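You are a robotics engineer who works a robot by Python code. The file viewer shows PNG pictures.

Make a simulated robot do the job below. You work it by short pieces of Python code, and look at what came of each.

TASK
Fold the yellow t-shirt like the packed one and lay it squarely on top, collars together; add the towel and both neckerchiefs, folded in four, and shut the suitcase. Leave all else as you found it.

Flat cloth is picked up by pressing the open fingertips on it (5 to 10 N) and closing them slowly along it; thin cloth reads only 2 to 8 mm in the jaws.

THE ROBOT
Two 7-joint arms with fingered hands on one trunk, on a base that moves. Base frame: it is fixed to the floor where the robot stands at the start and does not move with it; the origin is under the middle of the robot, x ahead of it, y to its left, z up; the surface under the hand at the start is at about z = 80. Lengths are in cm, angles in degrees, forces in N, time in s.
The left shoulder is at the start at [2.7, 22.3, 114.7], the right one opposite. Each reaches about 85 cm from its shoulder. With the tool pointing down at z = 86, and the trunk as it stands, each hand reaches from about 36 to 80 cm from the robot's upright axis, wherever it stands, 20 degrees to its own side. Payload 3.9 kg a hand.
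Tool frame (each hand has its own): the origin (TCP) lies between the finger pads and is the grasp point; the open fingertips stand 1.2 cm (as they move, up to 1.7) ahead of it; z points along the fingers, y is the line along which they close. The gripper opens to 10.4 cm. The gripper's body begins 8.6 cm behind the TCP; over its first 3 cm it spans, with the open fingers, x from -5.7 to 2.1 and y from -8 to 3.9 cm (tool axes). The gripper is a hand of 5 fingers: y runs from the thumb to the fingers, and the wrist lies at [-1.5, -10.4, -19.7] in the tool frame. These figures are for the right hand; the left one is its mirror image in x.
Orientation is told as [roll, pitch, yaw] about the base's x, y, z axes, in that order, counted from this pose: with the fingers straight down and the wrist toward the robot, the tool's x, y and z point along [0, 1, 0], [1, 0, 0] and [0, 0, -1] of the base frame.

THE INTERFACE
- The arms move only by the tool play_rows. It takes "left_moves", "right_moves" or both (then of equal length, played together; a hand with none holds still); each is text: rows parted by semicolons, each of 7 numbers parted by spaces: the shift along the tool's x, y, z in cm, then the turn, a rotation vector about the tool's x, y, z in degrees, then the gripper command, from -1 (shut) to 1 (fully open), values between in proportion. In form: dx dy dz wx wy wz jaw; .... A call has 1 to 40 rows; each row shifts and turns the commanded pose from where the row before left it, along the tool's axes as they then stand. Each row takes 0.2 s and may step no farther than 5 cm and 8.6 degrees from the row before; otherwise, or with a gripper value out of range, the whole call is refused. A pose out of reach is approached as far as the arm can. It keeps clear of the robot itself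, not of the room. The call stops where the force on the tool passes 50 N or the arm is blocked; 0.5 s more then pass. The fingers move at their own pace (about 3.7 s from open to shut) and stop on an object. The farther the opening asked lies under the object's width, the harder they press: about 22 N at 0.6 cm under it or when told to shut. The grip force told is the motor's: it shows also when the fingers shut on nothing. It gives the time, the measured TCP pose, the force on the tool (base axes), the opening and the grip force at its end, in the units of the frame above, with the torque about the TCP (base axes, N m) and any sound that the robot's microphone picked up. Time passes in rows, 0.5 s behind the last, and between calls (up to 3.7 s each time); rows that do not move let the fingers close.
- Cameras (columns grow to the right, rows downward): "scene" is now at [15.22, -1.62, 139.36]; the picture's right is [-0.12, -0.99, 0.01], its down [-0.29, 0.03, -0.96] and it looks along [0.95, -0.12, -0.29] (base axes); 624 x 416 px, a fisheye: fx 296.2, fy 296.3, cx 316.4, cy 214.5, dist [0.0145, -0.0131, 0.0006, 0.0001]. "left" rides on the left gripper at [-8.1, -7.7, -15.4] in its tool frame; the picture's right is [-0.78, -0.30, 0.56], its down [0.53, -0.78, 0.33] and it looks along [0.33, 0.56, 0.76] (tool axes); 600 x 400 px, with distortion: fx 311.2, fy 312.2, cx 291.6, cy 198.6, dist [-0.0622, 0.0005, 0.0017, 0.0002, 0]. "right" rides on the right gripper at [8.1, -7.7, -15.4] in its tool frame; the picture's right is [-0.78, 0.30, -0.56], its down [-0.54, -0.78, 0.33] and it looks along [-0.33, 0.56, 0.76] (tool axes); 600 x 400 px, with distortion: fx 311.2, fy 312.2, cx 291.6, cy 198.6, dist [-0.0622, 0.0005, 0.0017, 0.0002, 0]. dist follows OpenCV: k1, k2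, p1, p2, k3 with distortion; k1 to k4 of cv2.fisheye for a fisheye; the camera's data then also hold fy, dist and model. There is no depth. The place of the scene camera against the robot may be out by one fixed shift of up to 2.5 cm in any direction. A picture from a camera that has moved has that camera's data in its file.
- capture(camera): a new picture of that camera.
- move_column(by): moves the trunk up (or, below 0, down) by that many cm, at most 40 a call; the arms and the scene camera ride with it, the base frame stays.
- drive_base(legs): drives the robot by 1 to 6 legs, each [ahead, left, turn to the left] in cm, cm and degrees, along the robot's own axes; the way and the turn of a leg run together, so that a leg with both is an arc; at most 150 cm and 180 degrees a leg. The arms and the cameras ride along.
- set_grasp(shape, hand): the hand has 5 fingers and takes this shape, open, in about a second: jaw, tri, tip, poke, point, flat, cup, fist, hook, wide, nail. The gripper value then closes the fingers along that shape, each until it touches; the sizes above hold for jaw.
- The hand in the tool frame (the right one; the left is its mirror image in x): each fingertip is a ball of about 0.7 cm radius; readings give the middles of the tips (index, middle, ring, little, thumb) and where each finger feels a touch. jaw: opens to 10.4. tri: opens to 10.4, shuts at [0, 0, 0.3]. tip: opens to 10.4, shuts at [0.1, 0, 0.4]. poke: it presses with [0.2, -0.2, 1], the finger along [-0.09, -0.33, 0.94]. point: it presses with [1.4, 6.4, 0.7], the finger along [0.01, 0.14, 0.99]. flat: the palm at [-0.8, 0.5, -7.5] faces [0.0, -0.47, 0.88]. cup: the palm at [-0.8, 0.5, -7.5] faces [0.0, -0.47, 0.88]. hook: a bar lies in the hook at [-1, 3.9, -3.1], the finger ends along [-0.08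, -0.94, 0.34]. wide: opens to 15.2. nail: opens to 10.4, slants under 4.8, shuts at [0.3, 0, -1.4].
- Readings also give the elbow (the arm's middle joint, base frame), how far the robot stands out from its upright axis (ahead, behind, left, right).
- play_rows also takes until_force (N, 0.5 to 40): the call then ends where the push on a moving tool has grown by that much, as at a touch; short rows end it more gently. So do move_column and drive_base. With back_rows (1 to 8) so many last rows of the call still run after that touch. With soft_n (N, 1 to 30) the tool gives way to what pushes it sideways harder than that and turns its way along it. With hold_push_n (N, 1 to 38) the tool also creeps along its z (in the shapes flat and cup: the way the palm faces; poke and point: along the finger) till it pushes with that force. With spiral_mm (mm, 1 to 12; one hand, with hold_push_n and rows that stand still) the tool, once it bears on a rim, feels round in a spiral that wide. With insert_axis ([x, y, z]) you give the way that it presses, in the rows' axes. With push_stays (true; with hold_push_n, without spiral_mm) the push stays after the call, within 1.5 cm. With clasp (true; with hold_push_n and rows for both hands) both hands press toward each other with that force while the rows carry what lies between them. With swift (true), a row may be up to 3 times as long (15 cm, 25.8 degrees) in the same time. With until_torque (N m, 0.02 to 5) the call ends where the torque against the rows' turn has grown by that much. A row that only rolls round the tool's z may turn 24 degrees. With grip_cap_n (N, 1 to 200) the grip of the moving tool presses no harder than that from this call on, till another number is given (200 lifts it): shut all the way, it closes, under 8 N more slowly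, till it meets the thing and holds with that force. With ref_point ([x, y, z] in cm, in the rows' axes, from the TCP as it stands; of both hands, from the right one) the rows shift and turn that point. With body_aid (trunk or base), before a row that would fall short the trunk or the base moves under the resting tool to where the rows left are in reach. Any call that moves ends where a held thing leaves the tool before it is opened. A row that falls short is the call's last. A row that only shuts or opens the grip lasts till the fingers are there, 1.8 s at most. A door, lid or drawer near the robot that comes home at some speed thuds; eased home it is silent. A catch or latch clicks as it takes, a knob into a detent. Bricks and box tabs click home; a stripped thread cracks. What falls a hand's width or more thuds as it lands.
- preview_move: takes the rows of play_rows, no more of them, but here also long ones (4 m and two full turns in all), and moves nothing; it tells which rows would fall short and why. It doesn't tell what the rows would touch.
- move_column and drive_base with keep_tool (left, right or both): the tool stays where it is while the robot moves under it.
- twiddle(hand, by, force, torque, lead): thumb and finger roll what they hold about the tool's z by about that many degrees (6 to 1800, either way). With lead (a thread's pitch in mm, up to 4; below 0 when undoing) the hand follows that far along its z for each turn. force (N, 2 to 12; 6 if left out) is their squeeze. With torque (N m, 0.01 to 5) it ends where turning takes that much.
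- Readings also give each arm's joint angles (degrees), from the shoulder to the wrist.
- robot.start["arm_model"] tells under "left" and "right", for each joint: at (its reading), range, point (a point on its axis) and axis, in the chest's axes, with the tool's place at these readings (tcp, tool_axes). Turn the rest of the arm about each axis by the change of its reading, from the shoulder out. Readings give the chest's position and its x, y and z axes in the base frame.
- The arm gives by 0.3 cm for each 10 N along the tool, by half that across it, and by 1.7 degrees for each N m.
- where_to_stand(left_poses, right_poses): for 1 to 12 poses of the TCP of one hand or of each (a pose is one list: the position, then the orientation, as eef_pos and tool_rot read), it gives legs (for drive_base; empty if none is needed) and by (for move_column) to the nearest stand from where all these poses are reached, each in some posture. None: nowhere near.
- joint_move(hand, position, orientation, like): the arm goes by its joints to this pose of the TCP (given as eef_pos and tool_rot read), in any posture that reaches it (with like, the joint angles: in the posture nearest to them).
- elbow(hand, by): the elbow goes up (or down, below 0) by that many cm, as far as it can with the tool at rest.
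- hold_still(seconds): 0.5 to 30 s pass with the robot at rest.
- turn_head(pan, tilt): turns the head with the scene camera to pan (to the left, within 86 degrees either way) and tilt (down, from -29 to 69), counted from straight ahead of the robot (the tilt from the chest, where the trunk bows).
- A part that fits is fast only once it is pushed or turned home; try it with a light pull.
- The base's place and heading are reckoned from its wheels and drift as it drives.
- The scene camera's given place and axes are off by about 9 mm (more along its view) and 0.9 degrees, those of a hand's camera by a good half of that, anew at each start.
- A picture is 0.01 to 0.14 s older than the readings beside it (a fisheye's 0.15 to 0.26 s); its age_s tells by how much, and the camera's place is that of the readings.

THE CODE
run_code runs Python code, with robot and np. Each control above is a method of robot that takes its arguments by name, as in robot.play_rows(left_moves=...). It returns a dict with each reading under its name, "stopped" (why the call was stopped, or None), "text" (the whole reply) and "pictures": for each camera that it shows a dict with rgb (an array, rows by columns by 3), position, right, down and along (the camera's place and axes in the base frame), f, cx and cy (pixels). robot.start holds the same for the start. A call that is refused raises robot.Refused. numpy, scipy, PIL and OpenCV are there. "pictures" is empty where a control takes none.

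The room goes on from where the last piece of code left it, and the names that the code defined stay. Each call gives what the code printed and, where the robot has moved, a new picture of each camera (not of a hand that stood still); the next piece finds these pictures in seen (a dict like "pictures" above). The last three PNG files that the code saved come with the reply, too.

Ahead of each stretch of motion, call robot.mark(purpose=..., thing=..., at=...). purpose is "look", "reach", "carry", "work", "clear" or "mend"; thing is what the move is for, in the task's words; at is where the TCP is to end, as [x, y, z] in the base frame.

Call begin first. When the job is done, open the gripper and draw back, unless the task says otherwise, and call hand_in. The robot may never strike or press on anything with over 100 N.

Request:
begin()

```text
The code runs in /workdir/runs/start0.
time: 0.0
left_eef_pos: [48.78, 13.18, 126.46]
left_tool_rot: [0.0, 0.0, 0.0]
left_wrist_force: [0.0, 0.0, 0.0]
left_moment: [0.0, 0.0, 0.0]
left_gripper_width: 10.36
left_grasp_force: 0.0
left_shape: jaw
left_fingertips: [[-0.59, 5.82, 0.24], [1.15, 5.9, 0.42], [2.79, 5.96, 0.0], [4.28, 5.73, -1.94], [0.01, -5.92, 0.19]]
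left_joint angles: [129.2, 32.5, -81.3, 88.0, 88.6, -98.0, 55.4]
left_elbow: [25.8, 38.2, 131.7]
right_eef_pos: [37.18, -22.78, 119.01]
right_tool_rot: [0.1, 0.1, 0.0]
right_wrist_force: [0.0, 0.0, 0.0]
right_moment: [0.0, 0.0, 0.0]
right_gripper_width: 10.36
right_grasp_force: 0.0
right_shape: jaw
right_fingertips: [[0.68, 5.83, 0.22], [-1.1, 5.87, 0.36], [-2.84, 5.94, -0.02], [-4.36, 5.67, -1.93], [0.02, -5.93, 0.19]]
right_joint angles: [4.1, 135.6, 32.2, 122.1, -64.2, 61.6, -128.0]
right_elbow: [4.1, -44.5, 138.9]
trunk travel left (down, up): [-26.4, 12.8]
robot x, y, heading: [-0.04, 0.23, 0.2]
stands out: [56.0, 39.0, 45.0, 52.0]
chest position: [-1.21, -0.05, 114.87]
chest axes: [[0.9982, 0.0, -0.0605], [0.0, 1.0, 0.0004], [0.0605, -0.0004, 0.9982]]
head pan, tilt: [-6.9, 13.6]
at 0 s; pictures: scene, right, left
```

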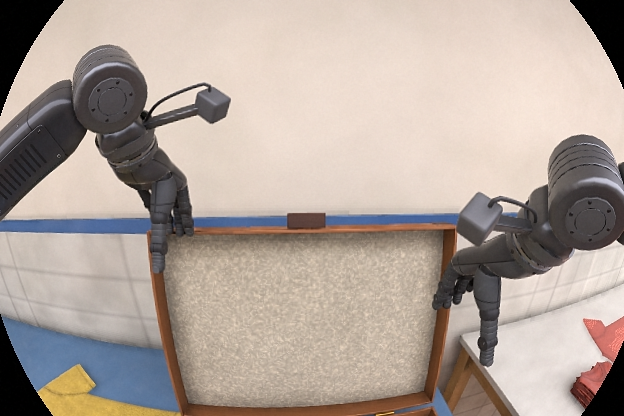

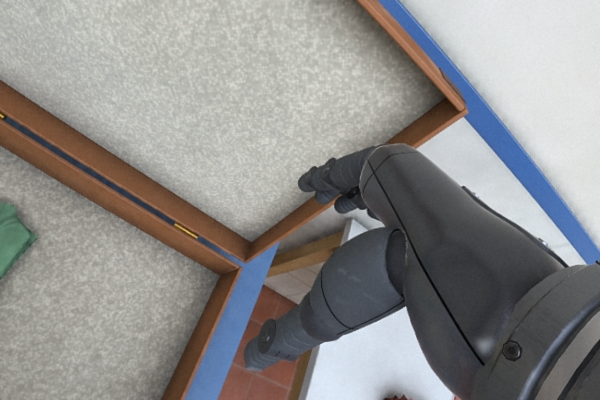

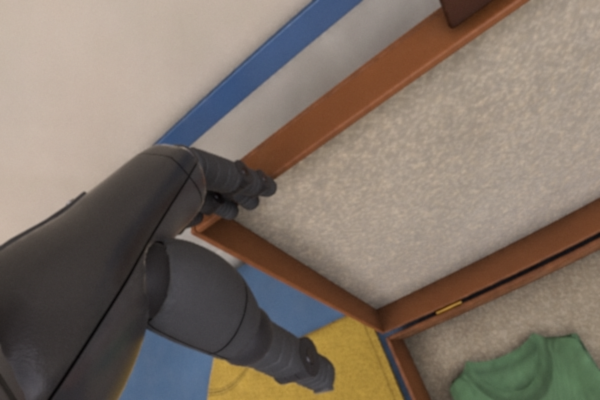

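```python
import numpy as np, cv2
from PIL import Image
print(robot.start.keys())
print(robot.start['arm_model'])
robot.mark(purpose="look", thing="suitcase and clothes", at=[48.78,13.18,126.46])
r=robot.turn_head(pan=0,tilt=52)
print(r['text'])
p=robot.capture(camera='scene')
print(p.keys())
print({k:(v if k!='rgb' else v.shape) for k,v in p['pictures']['scene'].items()})
```

```text
dict_keys(['stopped', 'text', 'time', 'left_eef_pos', 'left_tool_rot', 'left_wrist_force', 'left_moment', 'left_gripper_width', 'left_grasp_force', 'left_shape', 'left_fingertips', 'left_joint angles', 'left_elbow', 'right_eef_pos', 'right_tool_rot', 'right_wrist_force', 'right_moment', 'right_gripper_width', 'right_grasp_force', 'right_shape', 'right_fingertips', 'right_joint angles', 'right_elbow', 'trunk travel left (down, up)', 'robot x, y, heading', 'stands out', 'chest position', 'chest axes', 'head pan, tilt', 'pictures', 'arm_model'])
{'left': {'at': [129.18, 32.5, -81.31, 88.0, 88.63, -97.96, 55.37], 'range': [[-66.0, 170.0], [-23.0, 147.0], [-147.0, 147.0], [2.0, 144.0], [-164.0, 164.0], [-115.0, 115.0], [-172.0, 172.0]], 'point': [[3.95, 15.41, 0.05], [3.95, 22.36, 0.05], [10.37, 27.64, 5.29], [25.99, 38.3, 18.41], [30.55, 31.55, 24.01], [37.51, 14.81, 33.7], [41.09, 14.8, 29.52]], 'axis': [[0.0, -1.0, 0.0004], [-0.6321, 0.0004, 0.7749], [-0.6536, -0.5375, -0.5329], [0.6877, -0.1278, -0.7146], [-0.3386, 0.8143, -0.4715], [-0.6255, -0.5691, -0.5337], [-0.6492, 0.0003, 0.7606]], 'slides': [False, False, False, False, False, False, False], 'tcp': [49.14, 13.3, 14.65], 'tool_axes': [[-0.0006, 1.0, -0.0009], [0.9982, 0.0007, 0.0608], [0.0608, -0.0008, -0.9982]]}, 'right': {'at': [4.13, 135.57, 32.23, 122.07, -64.19, 61.62, -127.96], 'range': [[-66.0, 170.0], [-23.0, 147.0], [-147.0,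 147.0], [2.0, 144.0], [-164.0, 164.0], [-115.0, 115.0], [-172.0, 172.0]], 'point': [[3.95, -15.3, 0.07], [3.95, -22.25, 0.07], [3.44, -29.13, 7.07], [3.88, -44.42, 24.28], [11.63, -38.48, 25.84], [26.42, -24.2, 25.62], [29.99, -24.2, 21.43]], 'axis': [[0.0, -1.0, 0.0004], [-0.9974, 0.0, -0.0725], [-0.0518, -0.6998, 0.7125], [-0.5748, 0.6043, 0.5517], [0.7196, 0.6943, -0.0109], [-0.601, 0.6149, -0.5105], [0.648, 0.0011, -0.7616]], 'slides': [False, False, False, False, False, False, False], 'tcp': [38.01, -22.68, 6.55], 'tool_axes': [[-0.0008, 1.0, 0.0007], [0.9982, 0.0008, 0.0592], [0.0592, 0.0007, -0.9982]]}}
time: 1.4
left_eef_pos: [48.81, 13.18, 126.49]
left_tool_rot: [0.0, 0.0, 0.0]
left_wrist_force: [-0.2, 0.0, 0.1]
left_moment: [0.01, 0.0, 0.0]
left_gripper_width: 10.36
left_grasp_force: 0.1
left_shape: jaw
left_fingertips: [[-0.59, 5.82, 0.24], [1.15, 5.9, 0.42], [2.79, 5.96, 0.0], [4.28, 5.73, -1.94], [0.01, -5.92, 0.19]]
left_joint angles: [129.2, 32.4, -81.3, 87.8, 88.6, -98.0, 55.3]
left_elbow: [25.9, 38.2, 131.7]
right_eef_pos: [37.19, -22.77, 119.04]
right_tool_rot: [0.1, 0.1, 0.0]
right_wrist_force: [-0.1, 0.0, 0.0]
right_moment: [0.0, -0.01, 0.0]
right_gripper_width: 10.36
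right_grasp_force: 0.1
right_shape: jaw
right_fingertips: [[0.68, 5.83, 0.22], [-1.1, 5.87, 0.36], [-2.84, 5.94, -0.02], [-4.36, 5.67, -1.93], [0.02, -5.93, 0.19]]
right_joint angles: [4.1, 135.6, 32.3, 122.0, -64.1, 61.7, -128.0]
right_elbow: [4.2, -44.5, 138.9]
trunk travel left (down, up): [-26.4, 12.8]
robot x, y, heading: [-0.04, 0.23, 0.2]
stands out: [56.0, 39.0, 45.0, 52.0]
chest position: [-1.22, -0.05, 114.87]
chest axes: [[0.9982, 0.0, -0.0604], [0.0, 1.0, 0.0004], [0.0604, -0.0004, 0.9982]]
head pan, tilt: [0.0, 52.0]
dict_keys(['stopped', 'text', 'taken', 'pictures'])
{'position': array([ 1.166e+01, -5.000e-02,  1.316e+02]), 'right': array([ 8.e-04, -1.e+00, -5.e-04]), 'down': array([-8.237e-01, -4.000e-04, -5.670e-01]), 'along': array([ 0.567 ,  0.0009, -0.8237]), 'f': 296.2, 'cx': 316.4, 'cy': 214.5, 'fy': 296.3, 'dist': array([ 0.0145, -0.0131,  0.0006,  0.0001]), 'model': 'fisheye', 'age_s': 0.164, 'rgb': (416, 624, 3)}
at 1 s; pictures: scene
```

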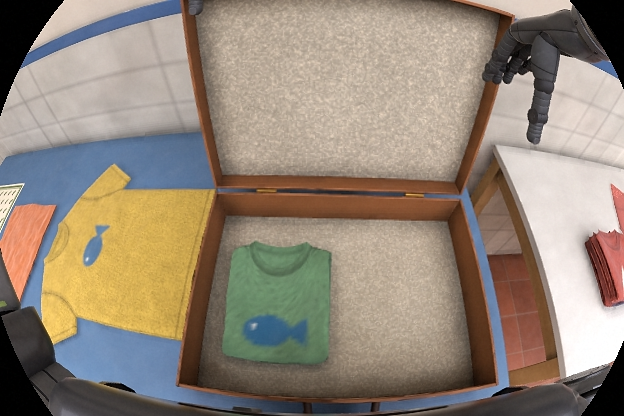

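```python
import pickle
P={}
def cap(name,cam='scene',scale=2):
    p=robot.capture(camera=cam)['pictures'][cam]
    P[name]=p
    im=Image.fromarray(p['rgb'])
    im=im.resize((im.width*scale,im.height*scale),Image.LANCZOS)
    im.save(name+'.png')
    return p
cap('s0')
robot.turn_head(pan=50,tilt=48)
cap('s_left')
robot.turn_head(pan=-55,tilt=45)
cap('s_right')
```

```text
at 5 s; pictures: scene, s0.png, s_left.png, s_right.png
```

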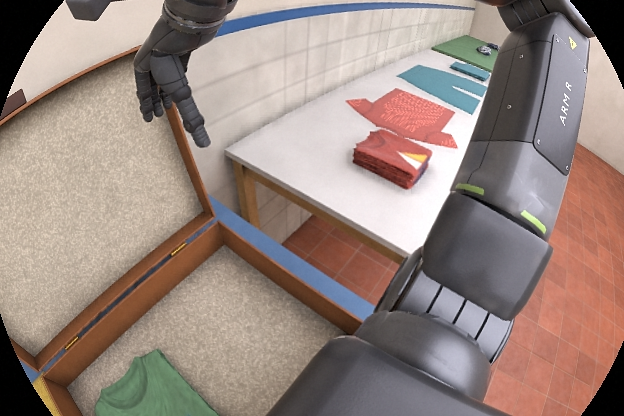

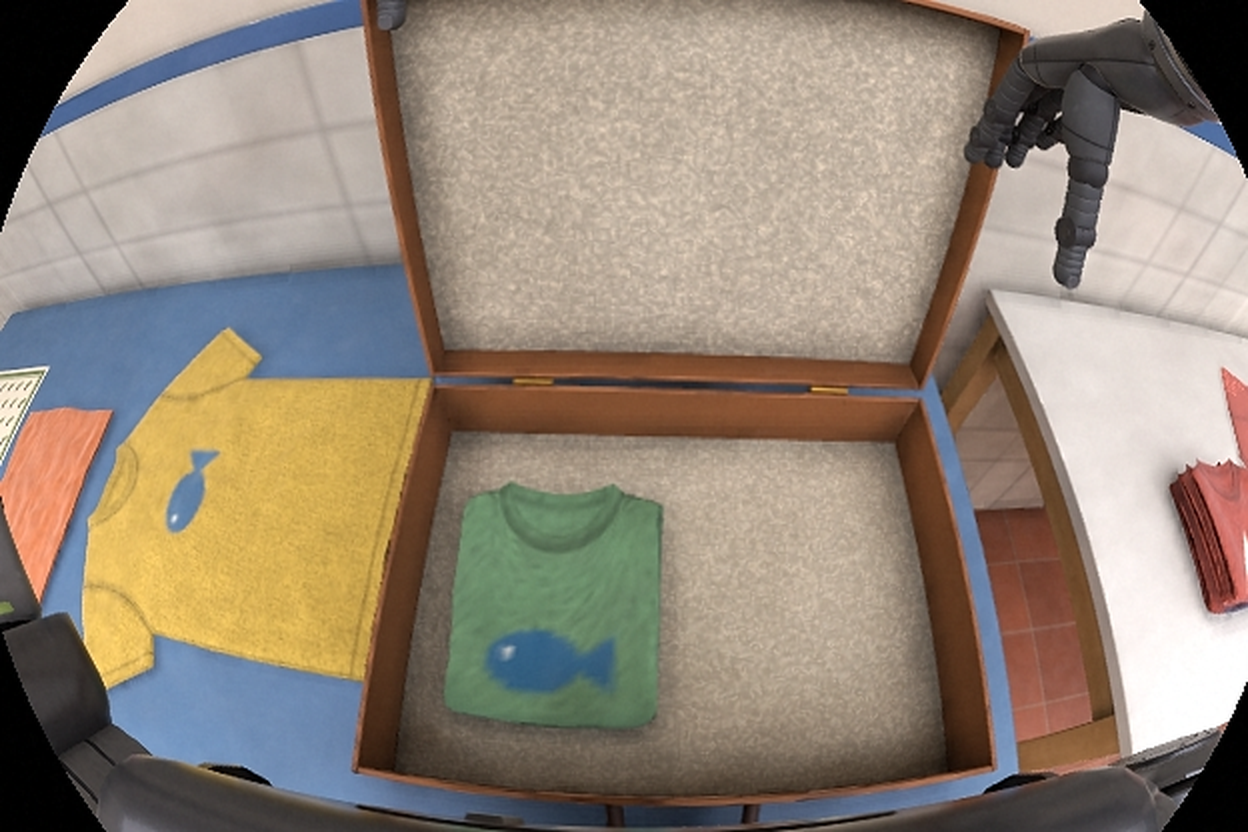

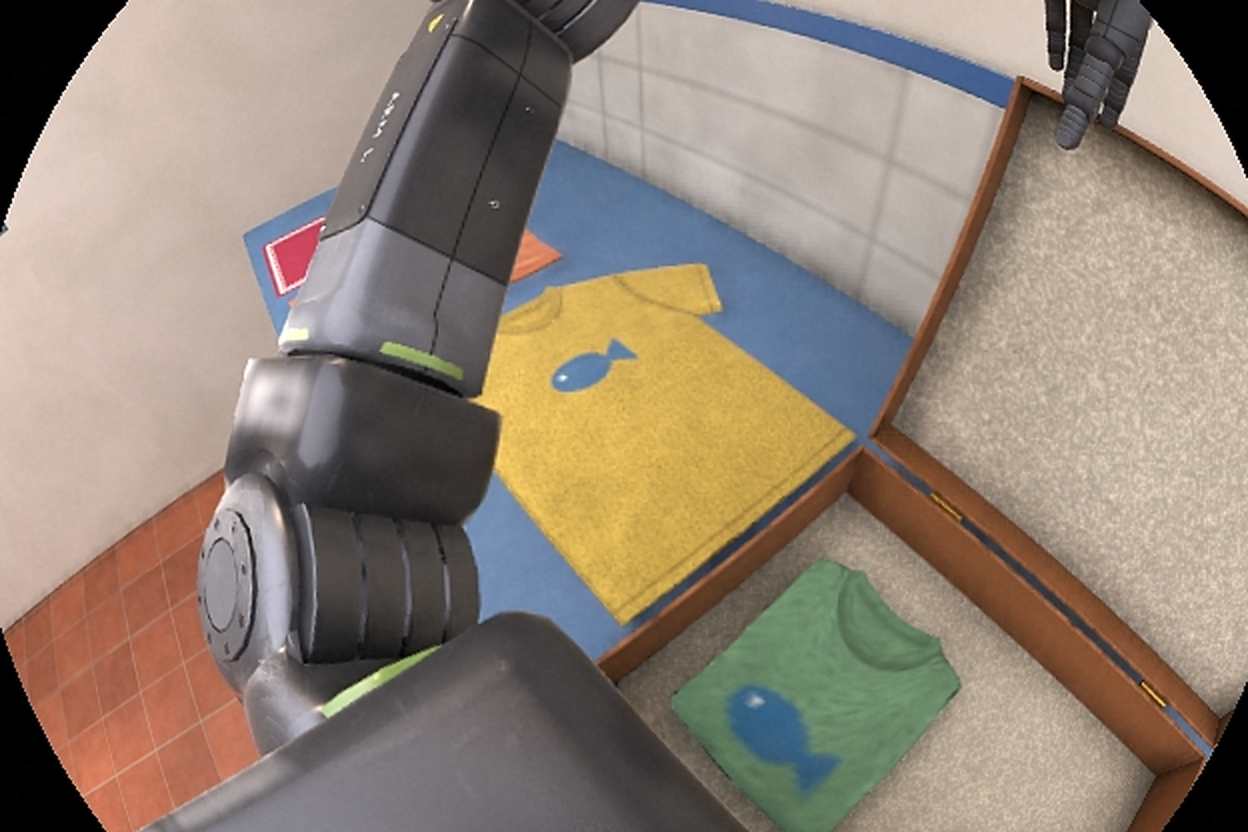

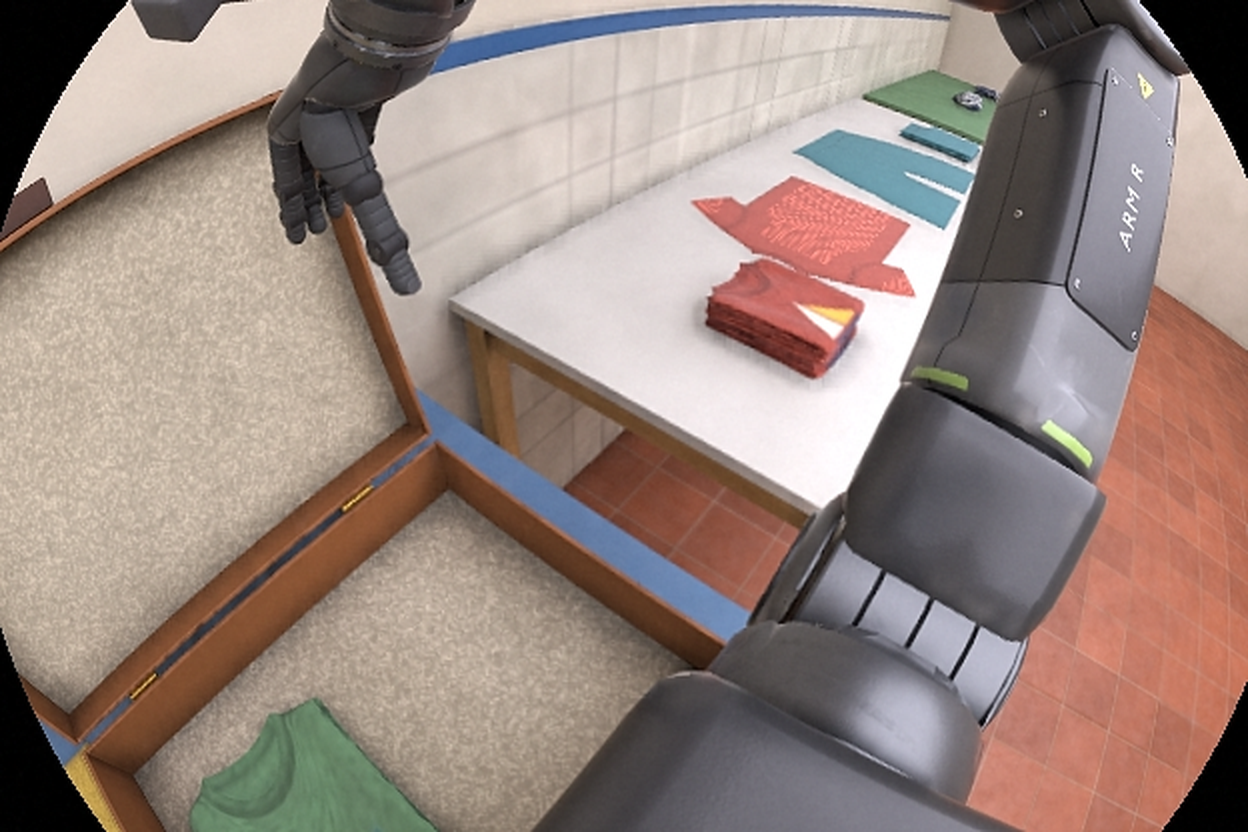

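```python
def proj(p,X):
    X=np.atleast_2d(np.asarray(X,float))
    d=X-p['position']
    c=np.stack([d@p['right'],d@p['down'],d@p['along']],-1)
    fy=p.get('fy',p['f'])
    k=p['dist']
    if p.get('model')=='fisheye':
        r=np.hypot(c[...,0],c[...,1])+1e-12
        th=np.arctan2(r,c[...,2])
        td=th*(1+k[0]*th**2+k[1]*th**4+k[2]*th**6+k[3]*th**8)
        u=p['f']*td*c[...,0]/r+p['cx']; v=fy*td*c[...,1]/r+p['cy']
        bad=th>1.35
    else:
        z=np.maximum(c[...,2],1e-6)
        x=c[...,0]/z;y=c[...,1]/z;r2=x*x+y*y
        rad=1+k[0]*r2+k[1]*r2**2+k[4]*r2**3
        xd=x*rad+2*k[2]*x*y+k[3]*(r2+2*x*x); yd=y*rad+k[2]*(r2+2*y*y)+2*k[3]*x*y
        u=p['f']*xd+p['cx']; v=fy*yd+p['cy']
        bad=(c[...,2]<=0)|(r2>2.5)
    u=np.where(bad,-1e4,u);v=np.where(bad,-1e4,v)
    return np.stack([u,v],-1)
def ray(p,u,v):
    K=np.array([[p['f'],0,p['cx']],[0,p.get('fy',p['f']),p['cy']],[0,0,1.]])
    if p.get('model')=='fisheye':
        xd=(u-p['cx'])/K[0,0];yd=(v-p['cy'])/K[1,1];td=np.hypot(xd,yd);th=td;k=p['dist']
        for i in range(30):
            th=th-(th*(1+k[0]*th**2+k[1]*th**4+k[2]*th**6+k[3]*th**8)-td)/(1+3*k[0]*th**2+5*k[1]*th**4)
        c=np.array([np.sin(th)*xd/max(td,1e-9),np.sin(th)*yd/max(td,1e-9),np.cos(th)])
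    else:
        x,y=cv2.undistortPoints(np.array([[[u,v]]],float),K,np.array(p['dist'],float))[0,0]
        c=np.array([x,y,1]);c/=np.linalg.norm(c)
    return c[0]*np.array(p['right'])+c[1]*np.array(p['down'])+c[2]*np.array(p['along'])
def onz(p,u,v,z):
    d=ray(p,u,v);o=np.array(p['position'])
    return o+d*(z-o[2])/d[2]
def tri(*obs):
    A=np.zeros((3,3));b=np.zeros(3)
    for p,u,v in obs:
        d=ray(p,u,v);M=np.eye(3)-np.outer(d,d);A+=M;b+=M@np.array(p['position'])
    X=np.linalg.solve(A,b)
    return X,[np.round(proj(p,X)[0]-[u,v],1) for p,u,v in obs]
def ortho(p,name,x0,x1,y0,y1,z=80,s=10,grid=10,pts=None):
    # picture up = +x, left = +y
    xs=x1-np.arange(int((x1-x0)*s))/s; ys=y1-np.arange(int((y1-y0)*s))/s
    Y,X=np.meshgrid(ys,xs)
    uv=proj(p,np.stack([X,Y,np.full_like(X,z)],-1)).astype(np.float32)
    im=cv2.remap(p['rgb'],uv[...,0],uv[...,1],cv2.INTER_CUBIC)
    raw=im.copy()
    if grid:
        ov=im.copy()
        for x in np.arange(np.ceil(x0/grid)*grid,x1,grid):
            r=int(round((x1-x)*s));cv2.line(ov,(0,r),(im.shape[1],r),(255,255,255),1)
        for y in np.arange(np.ceil(y0/grid)*grid,y1,grid):
            c=int(round((y1-y)*s));cv2.line(ov,(c,0),(c,im.shape[0]),(255,255,255),1)
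        im=cv2.addWeighted(ov,0.35,im,0.65,0)
        for x in np.arange(np.ceil(x0/grid)*grid,x1,grid):
            r=int(round((x1-x)*s));cv2.putText(im,'x%g'%x,(2,r-2),0,0.45,(0,255,255),1)
        for y in np.arange(np.ceil(y0/grid)*grid,y1,grid):
            c=int(round((y1-y)*s));cv2.putText(im,'y%g'%y,(c+2,12),0,0.45,(0,255,255),1)
    if pts is not None:
        for q in pts: cv2.circle(im,(int(round((y1-q[1])*s)),int(round((x1-q[0])*s))),3,(255,0,0),-1)
    if name: Image.fromarray(im).save(name+'.png')
    return raw
np.set_printoptions(precision=2,suppress=True)
ortho(P['s0'],'o0',0,100,-60,120,s=7)
ortho(P['s_left'],'o1',0,100,-20,180,s=7)
print(P['s_left']['position'],P['s_right']['position'])
```

```text
[  8.56   7.91 132.49] [  8.1   -8.92 133.07]
at 5 s; pictures: o0.png, o1.png
```

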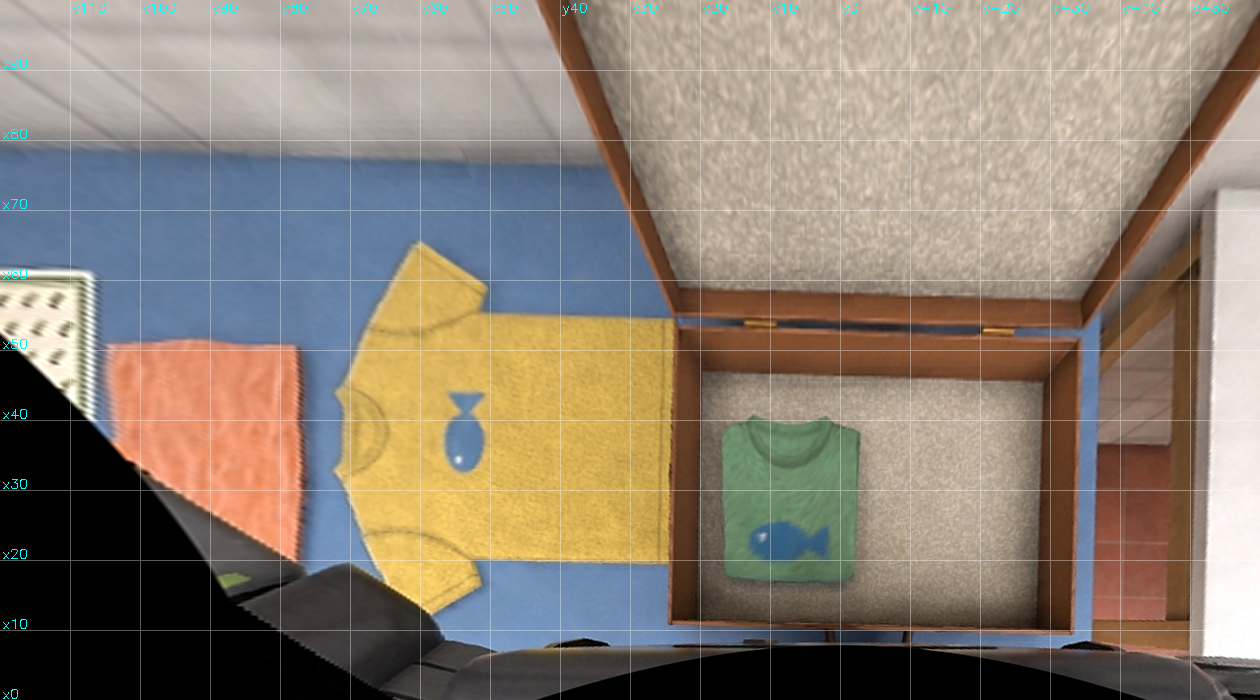

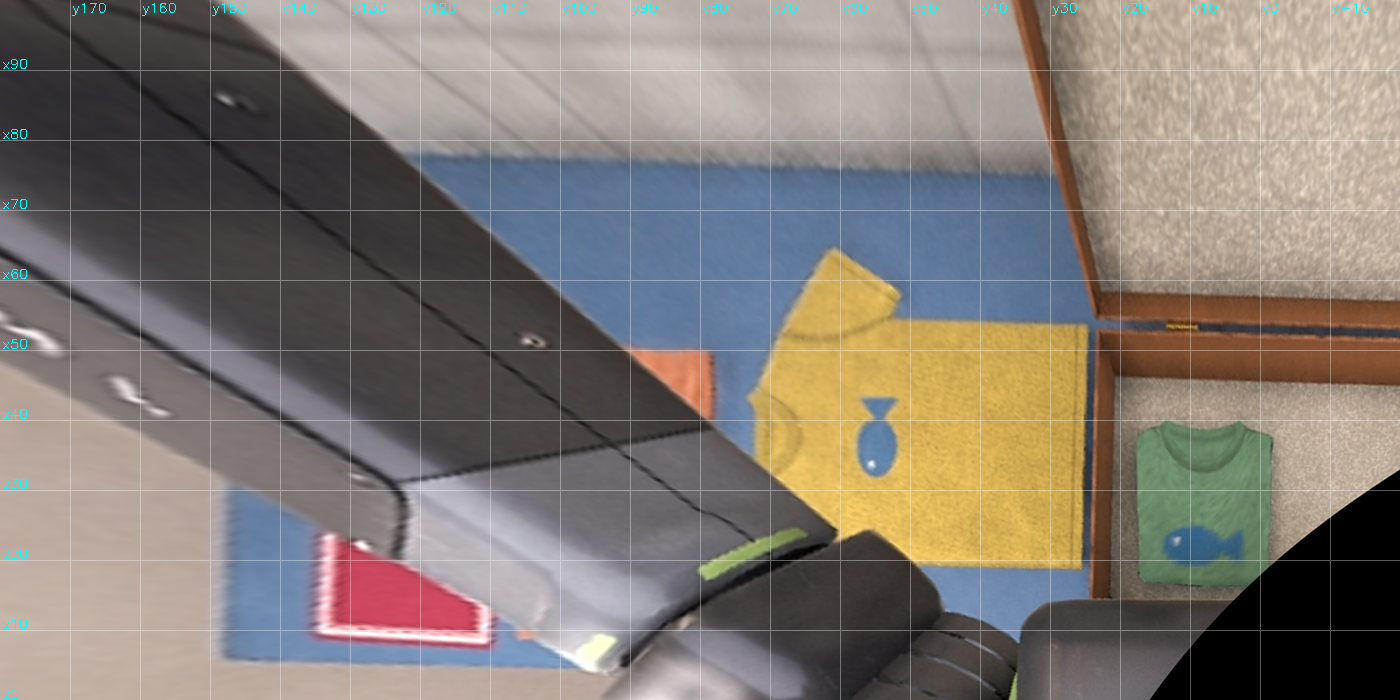

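```python
for c in ['left','right','scene']:
    P['st_'+c]=robot.start['pictures'][c]
def crop(p,name,u0,v0,u1,v1,s=4,grid=20):
    im=cv2.resize(p['rgb'][v0:v1,u0:u1],None,fx=s,fy=s,interpolation=cv2.INTER_CUBIC)
    if grid:
        for u in range((u0//grid+1)*grid,u1,grid):
            x=int((u-u0+0.5)*s);cv2.line(im,(x,0),(x,8),(0,255,255),1);cv2.putText(im,str(u),(x+2,18),0,0.4,(0,255,255),1)
        for v in range((v0//grid+1)*grid,v1,grid):
            y=int((v-v0+0.5)*s);cv2.line(im,(0,y),(8,y),(0,255,255),1);cv2.putText(im,str(v),(10,y+4),0,0.4,(0,255,255),1)
        for u in range((u0//grid+1)*grid,u1,grid):
            for v in range((v0//grid+1)*grid,v1,grid):
                cv2.circle(im,(int((u-u0+0.5)*s),int((v-v0+0.5)*s)),1,(0,255,255),-1)
    Image.fromarray(im).save(name+'.png')
crop(P['st_left'],'c1',300,200,600,400)
crop(P['st_right'],'c2',0,150,300,400)
crop(P['s0'],'c3',160,150,500,400)
for c in ['left','right','scene']: print(P['st_'+c]['position'])
```

```text
[ 41.08   5.01 141.88]
[ 29.52 -14.73 134.5 ]
[ 15.22  -1.62 139.36]
at 5 s; pictures: c1.png, c2.png, c3.png
```

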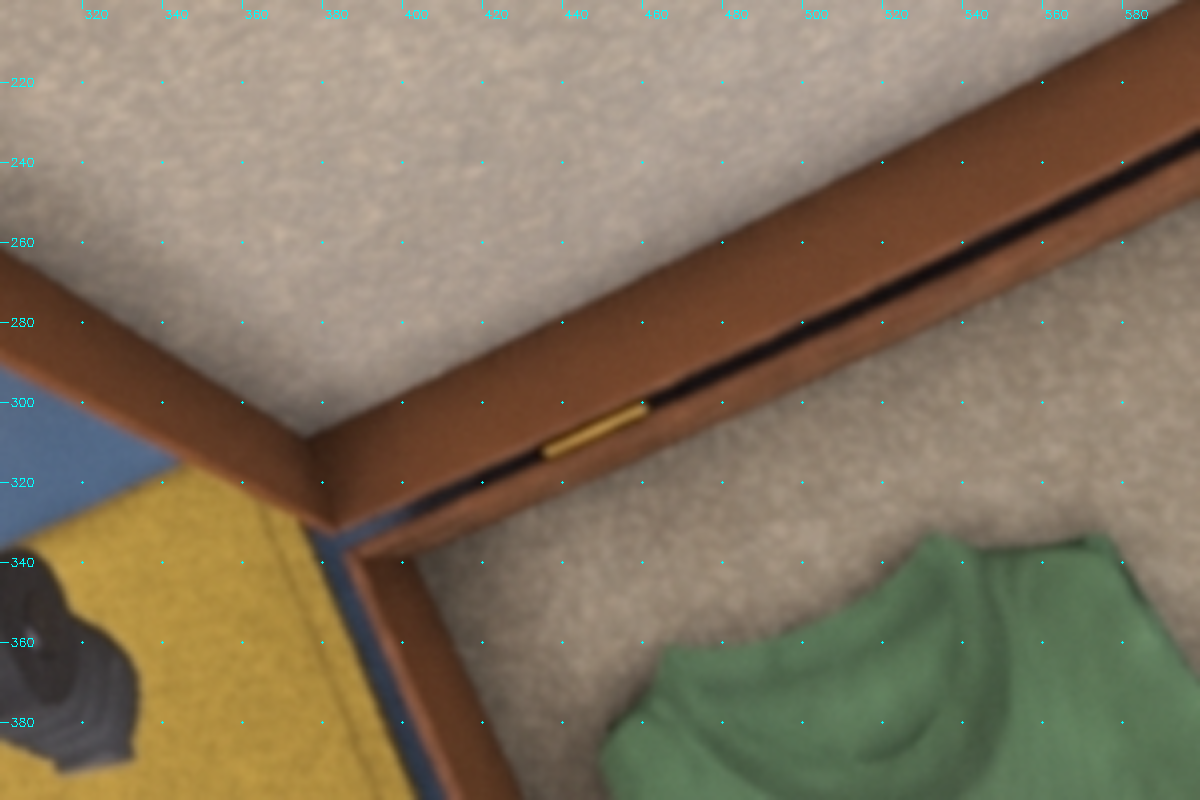

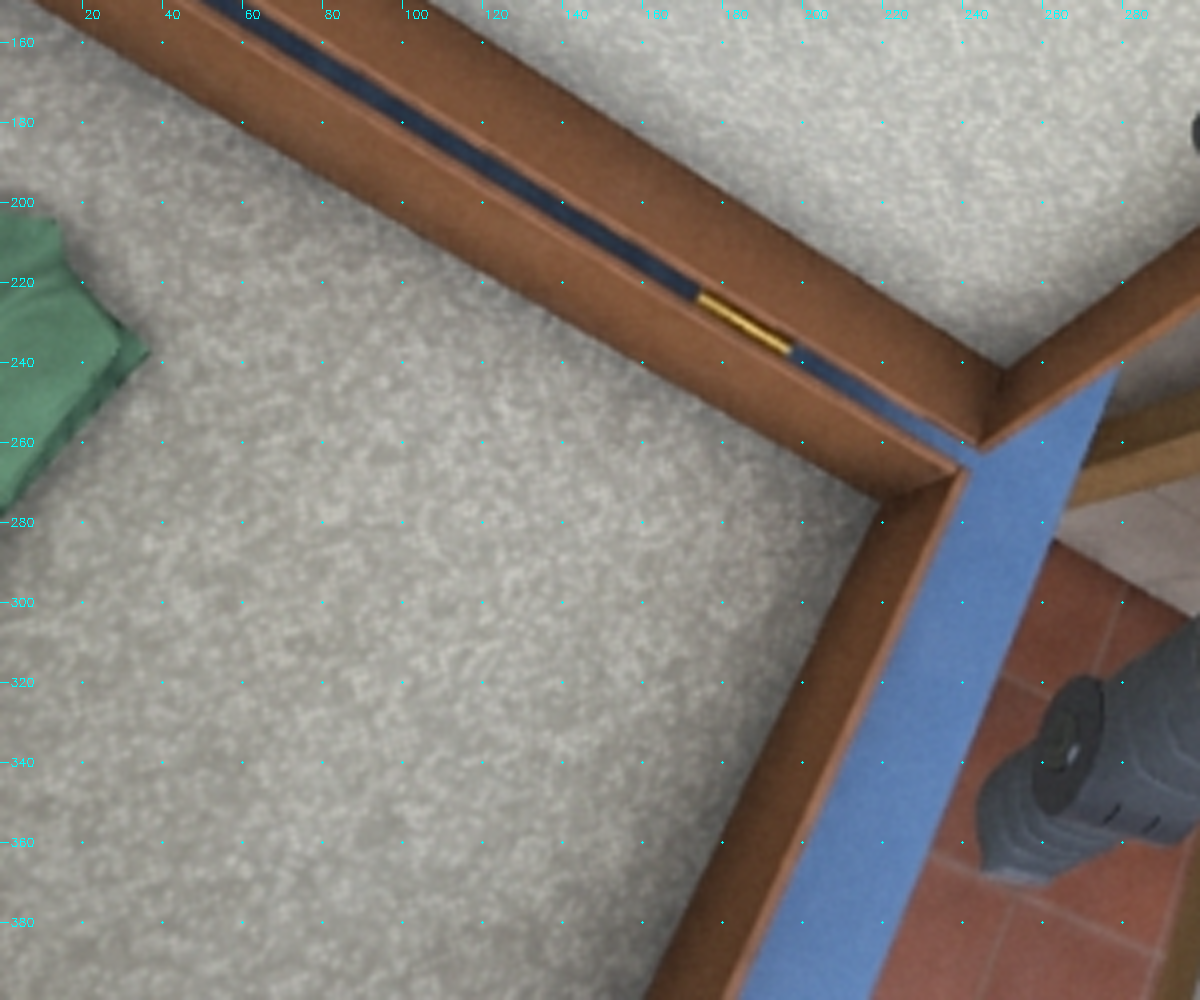

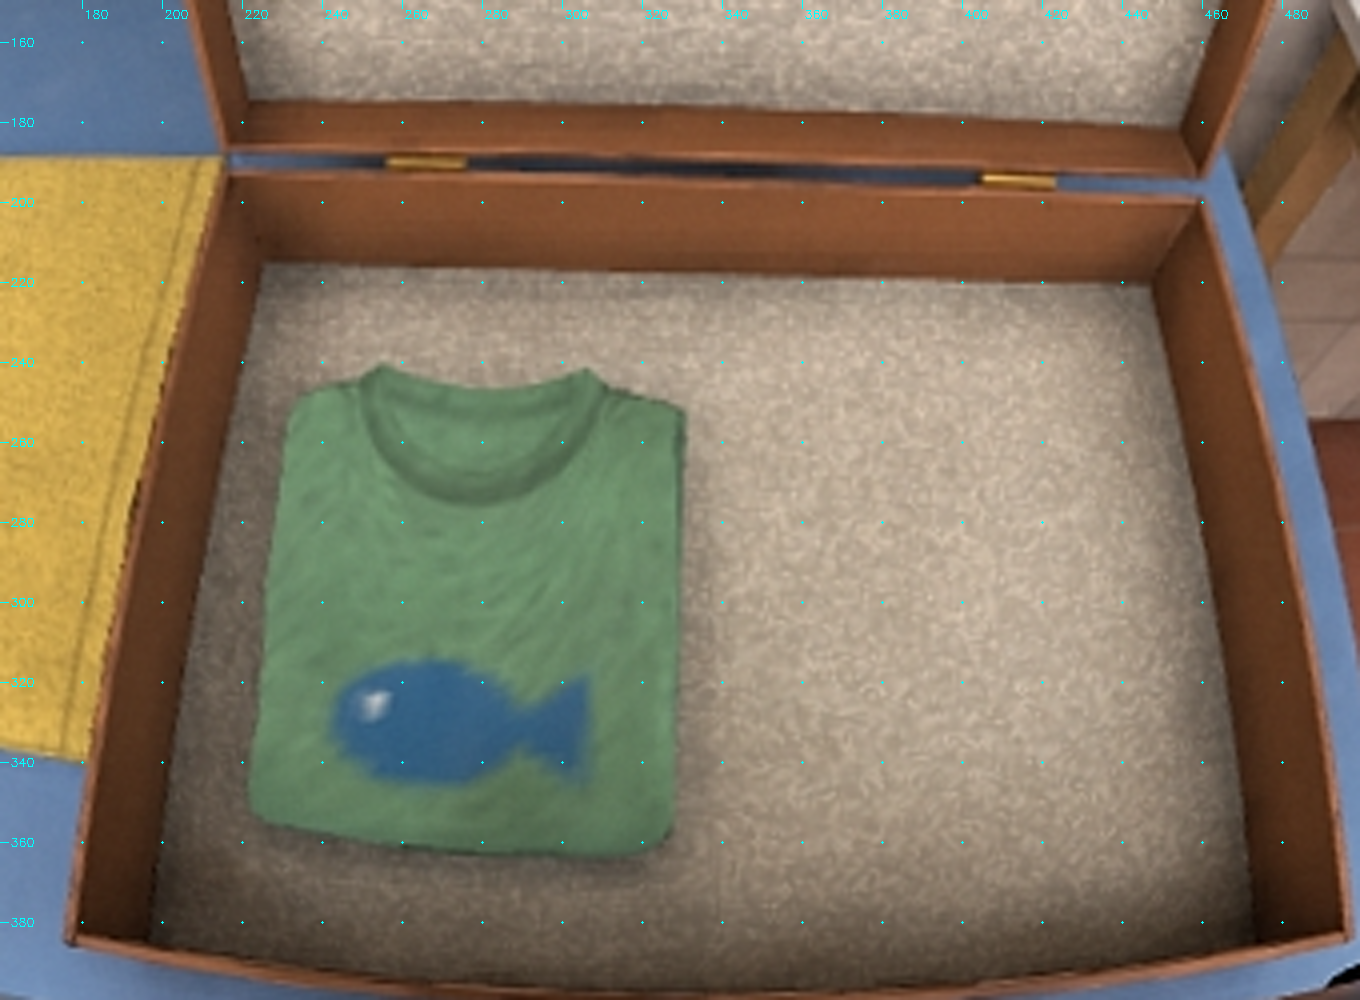

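```python
L=P['st_left'];R=P['st_right'];S=P['s0'];SL=P['s_left'];SR=P['s_right']
print('hingeL',tri((L,448,307),(S,266,190),(SL,473.5,252.5),(SR,72,343)))
print('hingeL',tri((L,448,307),(S,266,190)))
print('hingeR',tri((R,185.5,230),(S,414,194.5),(SL,576.5,346.5),(SR,178,249)))
print('hingeR',tri((R,185.5,230),(S,414,194.5)))
print('hingeR scene only',tri((S,414,194.5),(SL,576.5,346.5),(SR,178,249)))
print('hingeL scene only',tri((S,266,190),(SL,473.5,252.5),(SR,72,343)))
print('inner BL',tri((L,403,338),(S,225,215),(SL,425,245),(SR,68,386)))
print('inner BR',tri((R,220,275),(S,447,221),(SL,577,387),(SR,224,244)))
print('collar R',tri((L,533.5,333),(R,13,205),(S,306,242)))
print('collar R hands',tri((L,533.5,333),(R,13,205)))
print('collar L',tri((L,465,361),(S,254,240.5)))
print('rim BL',tri((L,386,338),(S,215.5,192.5)))
print('rim BR',tri((R,241,266),(S,461,199.5)))
```

```text
hingeL (array([47.7 ,  9.99, 87.08]), [array([ 3.1, -5.9]), array([-0.8,  1.7]), array([3. , 1.6]), array([-3.9,  5.5])])
hingeL (array([47.09, 10.16, 88.29]), [array([ 3.1, -2.1]), array([-2.9,  0.2])])
hingeR (array([ 49.09, -20.73,  84.34]), [array([ 1. , -2.9]), array([0.8, 0.9]), array([2.5, 0.8]), array([-0.5,  3.6])])
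hingeR (array([ 48.39, -20.46,  85.26]), [array([-0.9, -1.8]), array([1.3, 0.8])])
hingeR scene only (array([ 52.29, -22.24,  80.72]), [array([ 0.2, -0.3]), array([ 1. , -1.4]), array([1.1, 1.5])])
hingeL scene only (array([53.44, 11.15, 80.53]), [array([0.8, 0.2]), array([ 0.3, -1. ]), array([0.2, 0.9])])
inner BL (array([47.03, 20.03, 79.63]), [array([ 4.9, -6.5]), array([-0.,  1.]), array([1.5, 1.5]), array([-4.8,  5.8])])
inner BR (array([ 48.14, -31.66,  75.52]), [array([ 0., -4.]), array([0.7, 0.8]), array([3.1, 1.2]), array([0.1, 3.7])])
collar R (array([39.84,  1.94, 80.96]), [array([ 0.3, -3.7]), array([-4.7,  0.1]), array([0.5, 0.7])])
collar R hands (array([39.83,  1.96, 80.37]), [array([ 0. , -3.6]), array([-4.2,  1.4])])
collar L (array([39.6 , 12.67, 82.01]), [array([ 2.7, -1.9]), array([-2.6,  0.2])])
rim BL (array([46.8 , 20.74, 88.16]), [array([ 4.7, -3.3]), array([-4.6, -0. ])])
rim BR (array([ 48.08, -31.93,  84.27]), [array([-1. , -1.6]), array([1.3, 0.6])])
at 5 s; pictures: none, as the robot has not moved
```

```python
from scipy.spatial.transform import Rotation as Rot
R0=np.array([[0,1,0],[1,0,0],[0,0,-1.]]).T
def rpy2R(rpy): return Rot.from_euler('xyz',rpy,degrees=True).as_matrix()@R0
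def R2rpy(R): return Rot.from_matrix(R@R0.T).as_euler('xyz',degrees=True)
def tips(r,h):
    return np.array(r[h+'_eef_pos'])+np.array(r[h+'_fingertips'])@rpy2R(r[h+'_tool_rot']).T
st=robot.start
TL=tips(st,'left');TR=tips(st,'right')
def tile(items,name,w=30,s=6,cols=4):
    ims=[]
    for p,X,lab in items:
        uv=proj(p,X);c=np.round(uv[0]).astype(int)
        pad=cv2.copyMakeBorder(p['rgb'],w,w,w,w,cv2.BORDER_CONSTANT)
        c=np.clip(c,0,[p['rgb'].shape[1]-1,p['rgb'].shape[0]-1])
        im=cv2.resize(pad[c[1]:c[1]+2*w,c[0]:c[0]+2*w],None,fx=s,fy=s,interpolation=cv2.INTER_CUBIC)
        im=np.clip(255*(im/255.)**0.7,0,255).astype(np.uint8)
        for q in uv:
            cv2.drawMarker(im,(int((q[0]-c[0]+w+0.5)*s),int((q[1]-c[1]+w+0.5)*s)),(255,0,0),cv2.MARKER_CROSS,8,1)
        cv2.putText(im,'%s %.1f,%.1f'%(lab,uv[0,0],uv[0,1]),(3,14),0,0.5,(0,255,0),1)
        ims.append(im)
    while len(ims)%cols: ims.append(np.zeros_like(ims[0]))
    Image.fromarray(np.vstack([np.hstack(ims[i:i+cols]) for i in range(0,len(ims),cols)])).save(name+'.png')
S1=P['st_scene']
tile([(S1,TL[4:],'S1 Lth'),(S1,TL[:4],'S1 Lf'),(S1,TR[4:],'S1 Rth'),(S1,TR[:4],'S1 Rf'),
      (S,TR[4:],'S Rth'),(S,TR[:4],'S Rf'),(SL,TL[4:],'SL Lth'),(SL,TL[:4],'SL Lf'),
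      (SR,TR[4:],'SR Rth'),(SR,TR[:4],'SR Rf'),(S,TL[4:],'S Lth')],'t1')
tile([(L,TL[4:],'L th'),(L,TL[:4],'L f'),(R,TR[4:],'R th'),(R,TR[:4],'R f')],'t2',w=40,s=6,cols=2)
```

```text
at 5 s; pictures: t1.png, t2.png
```

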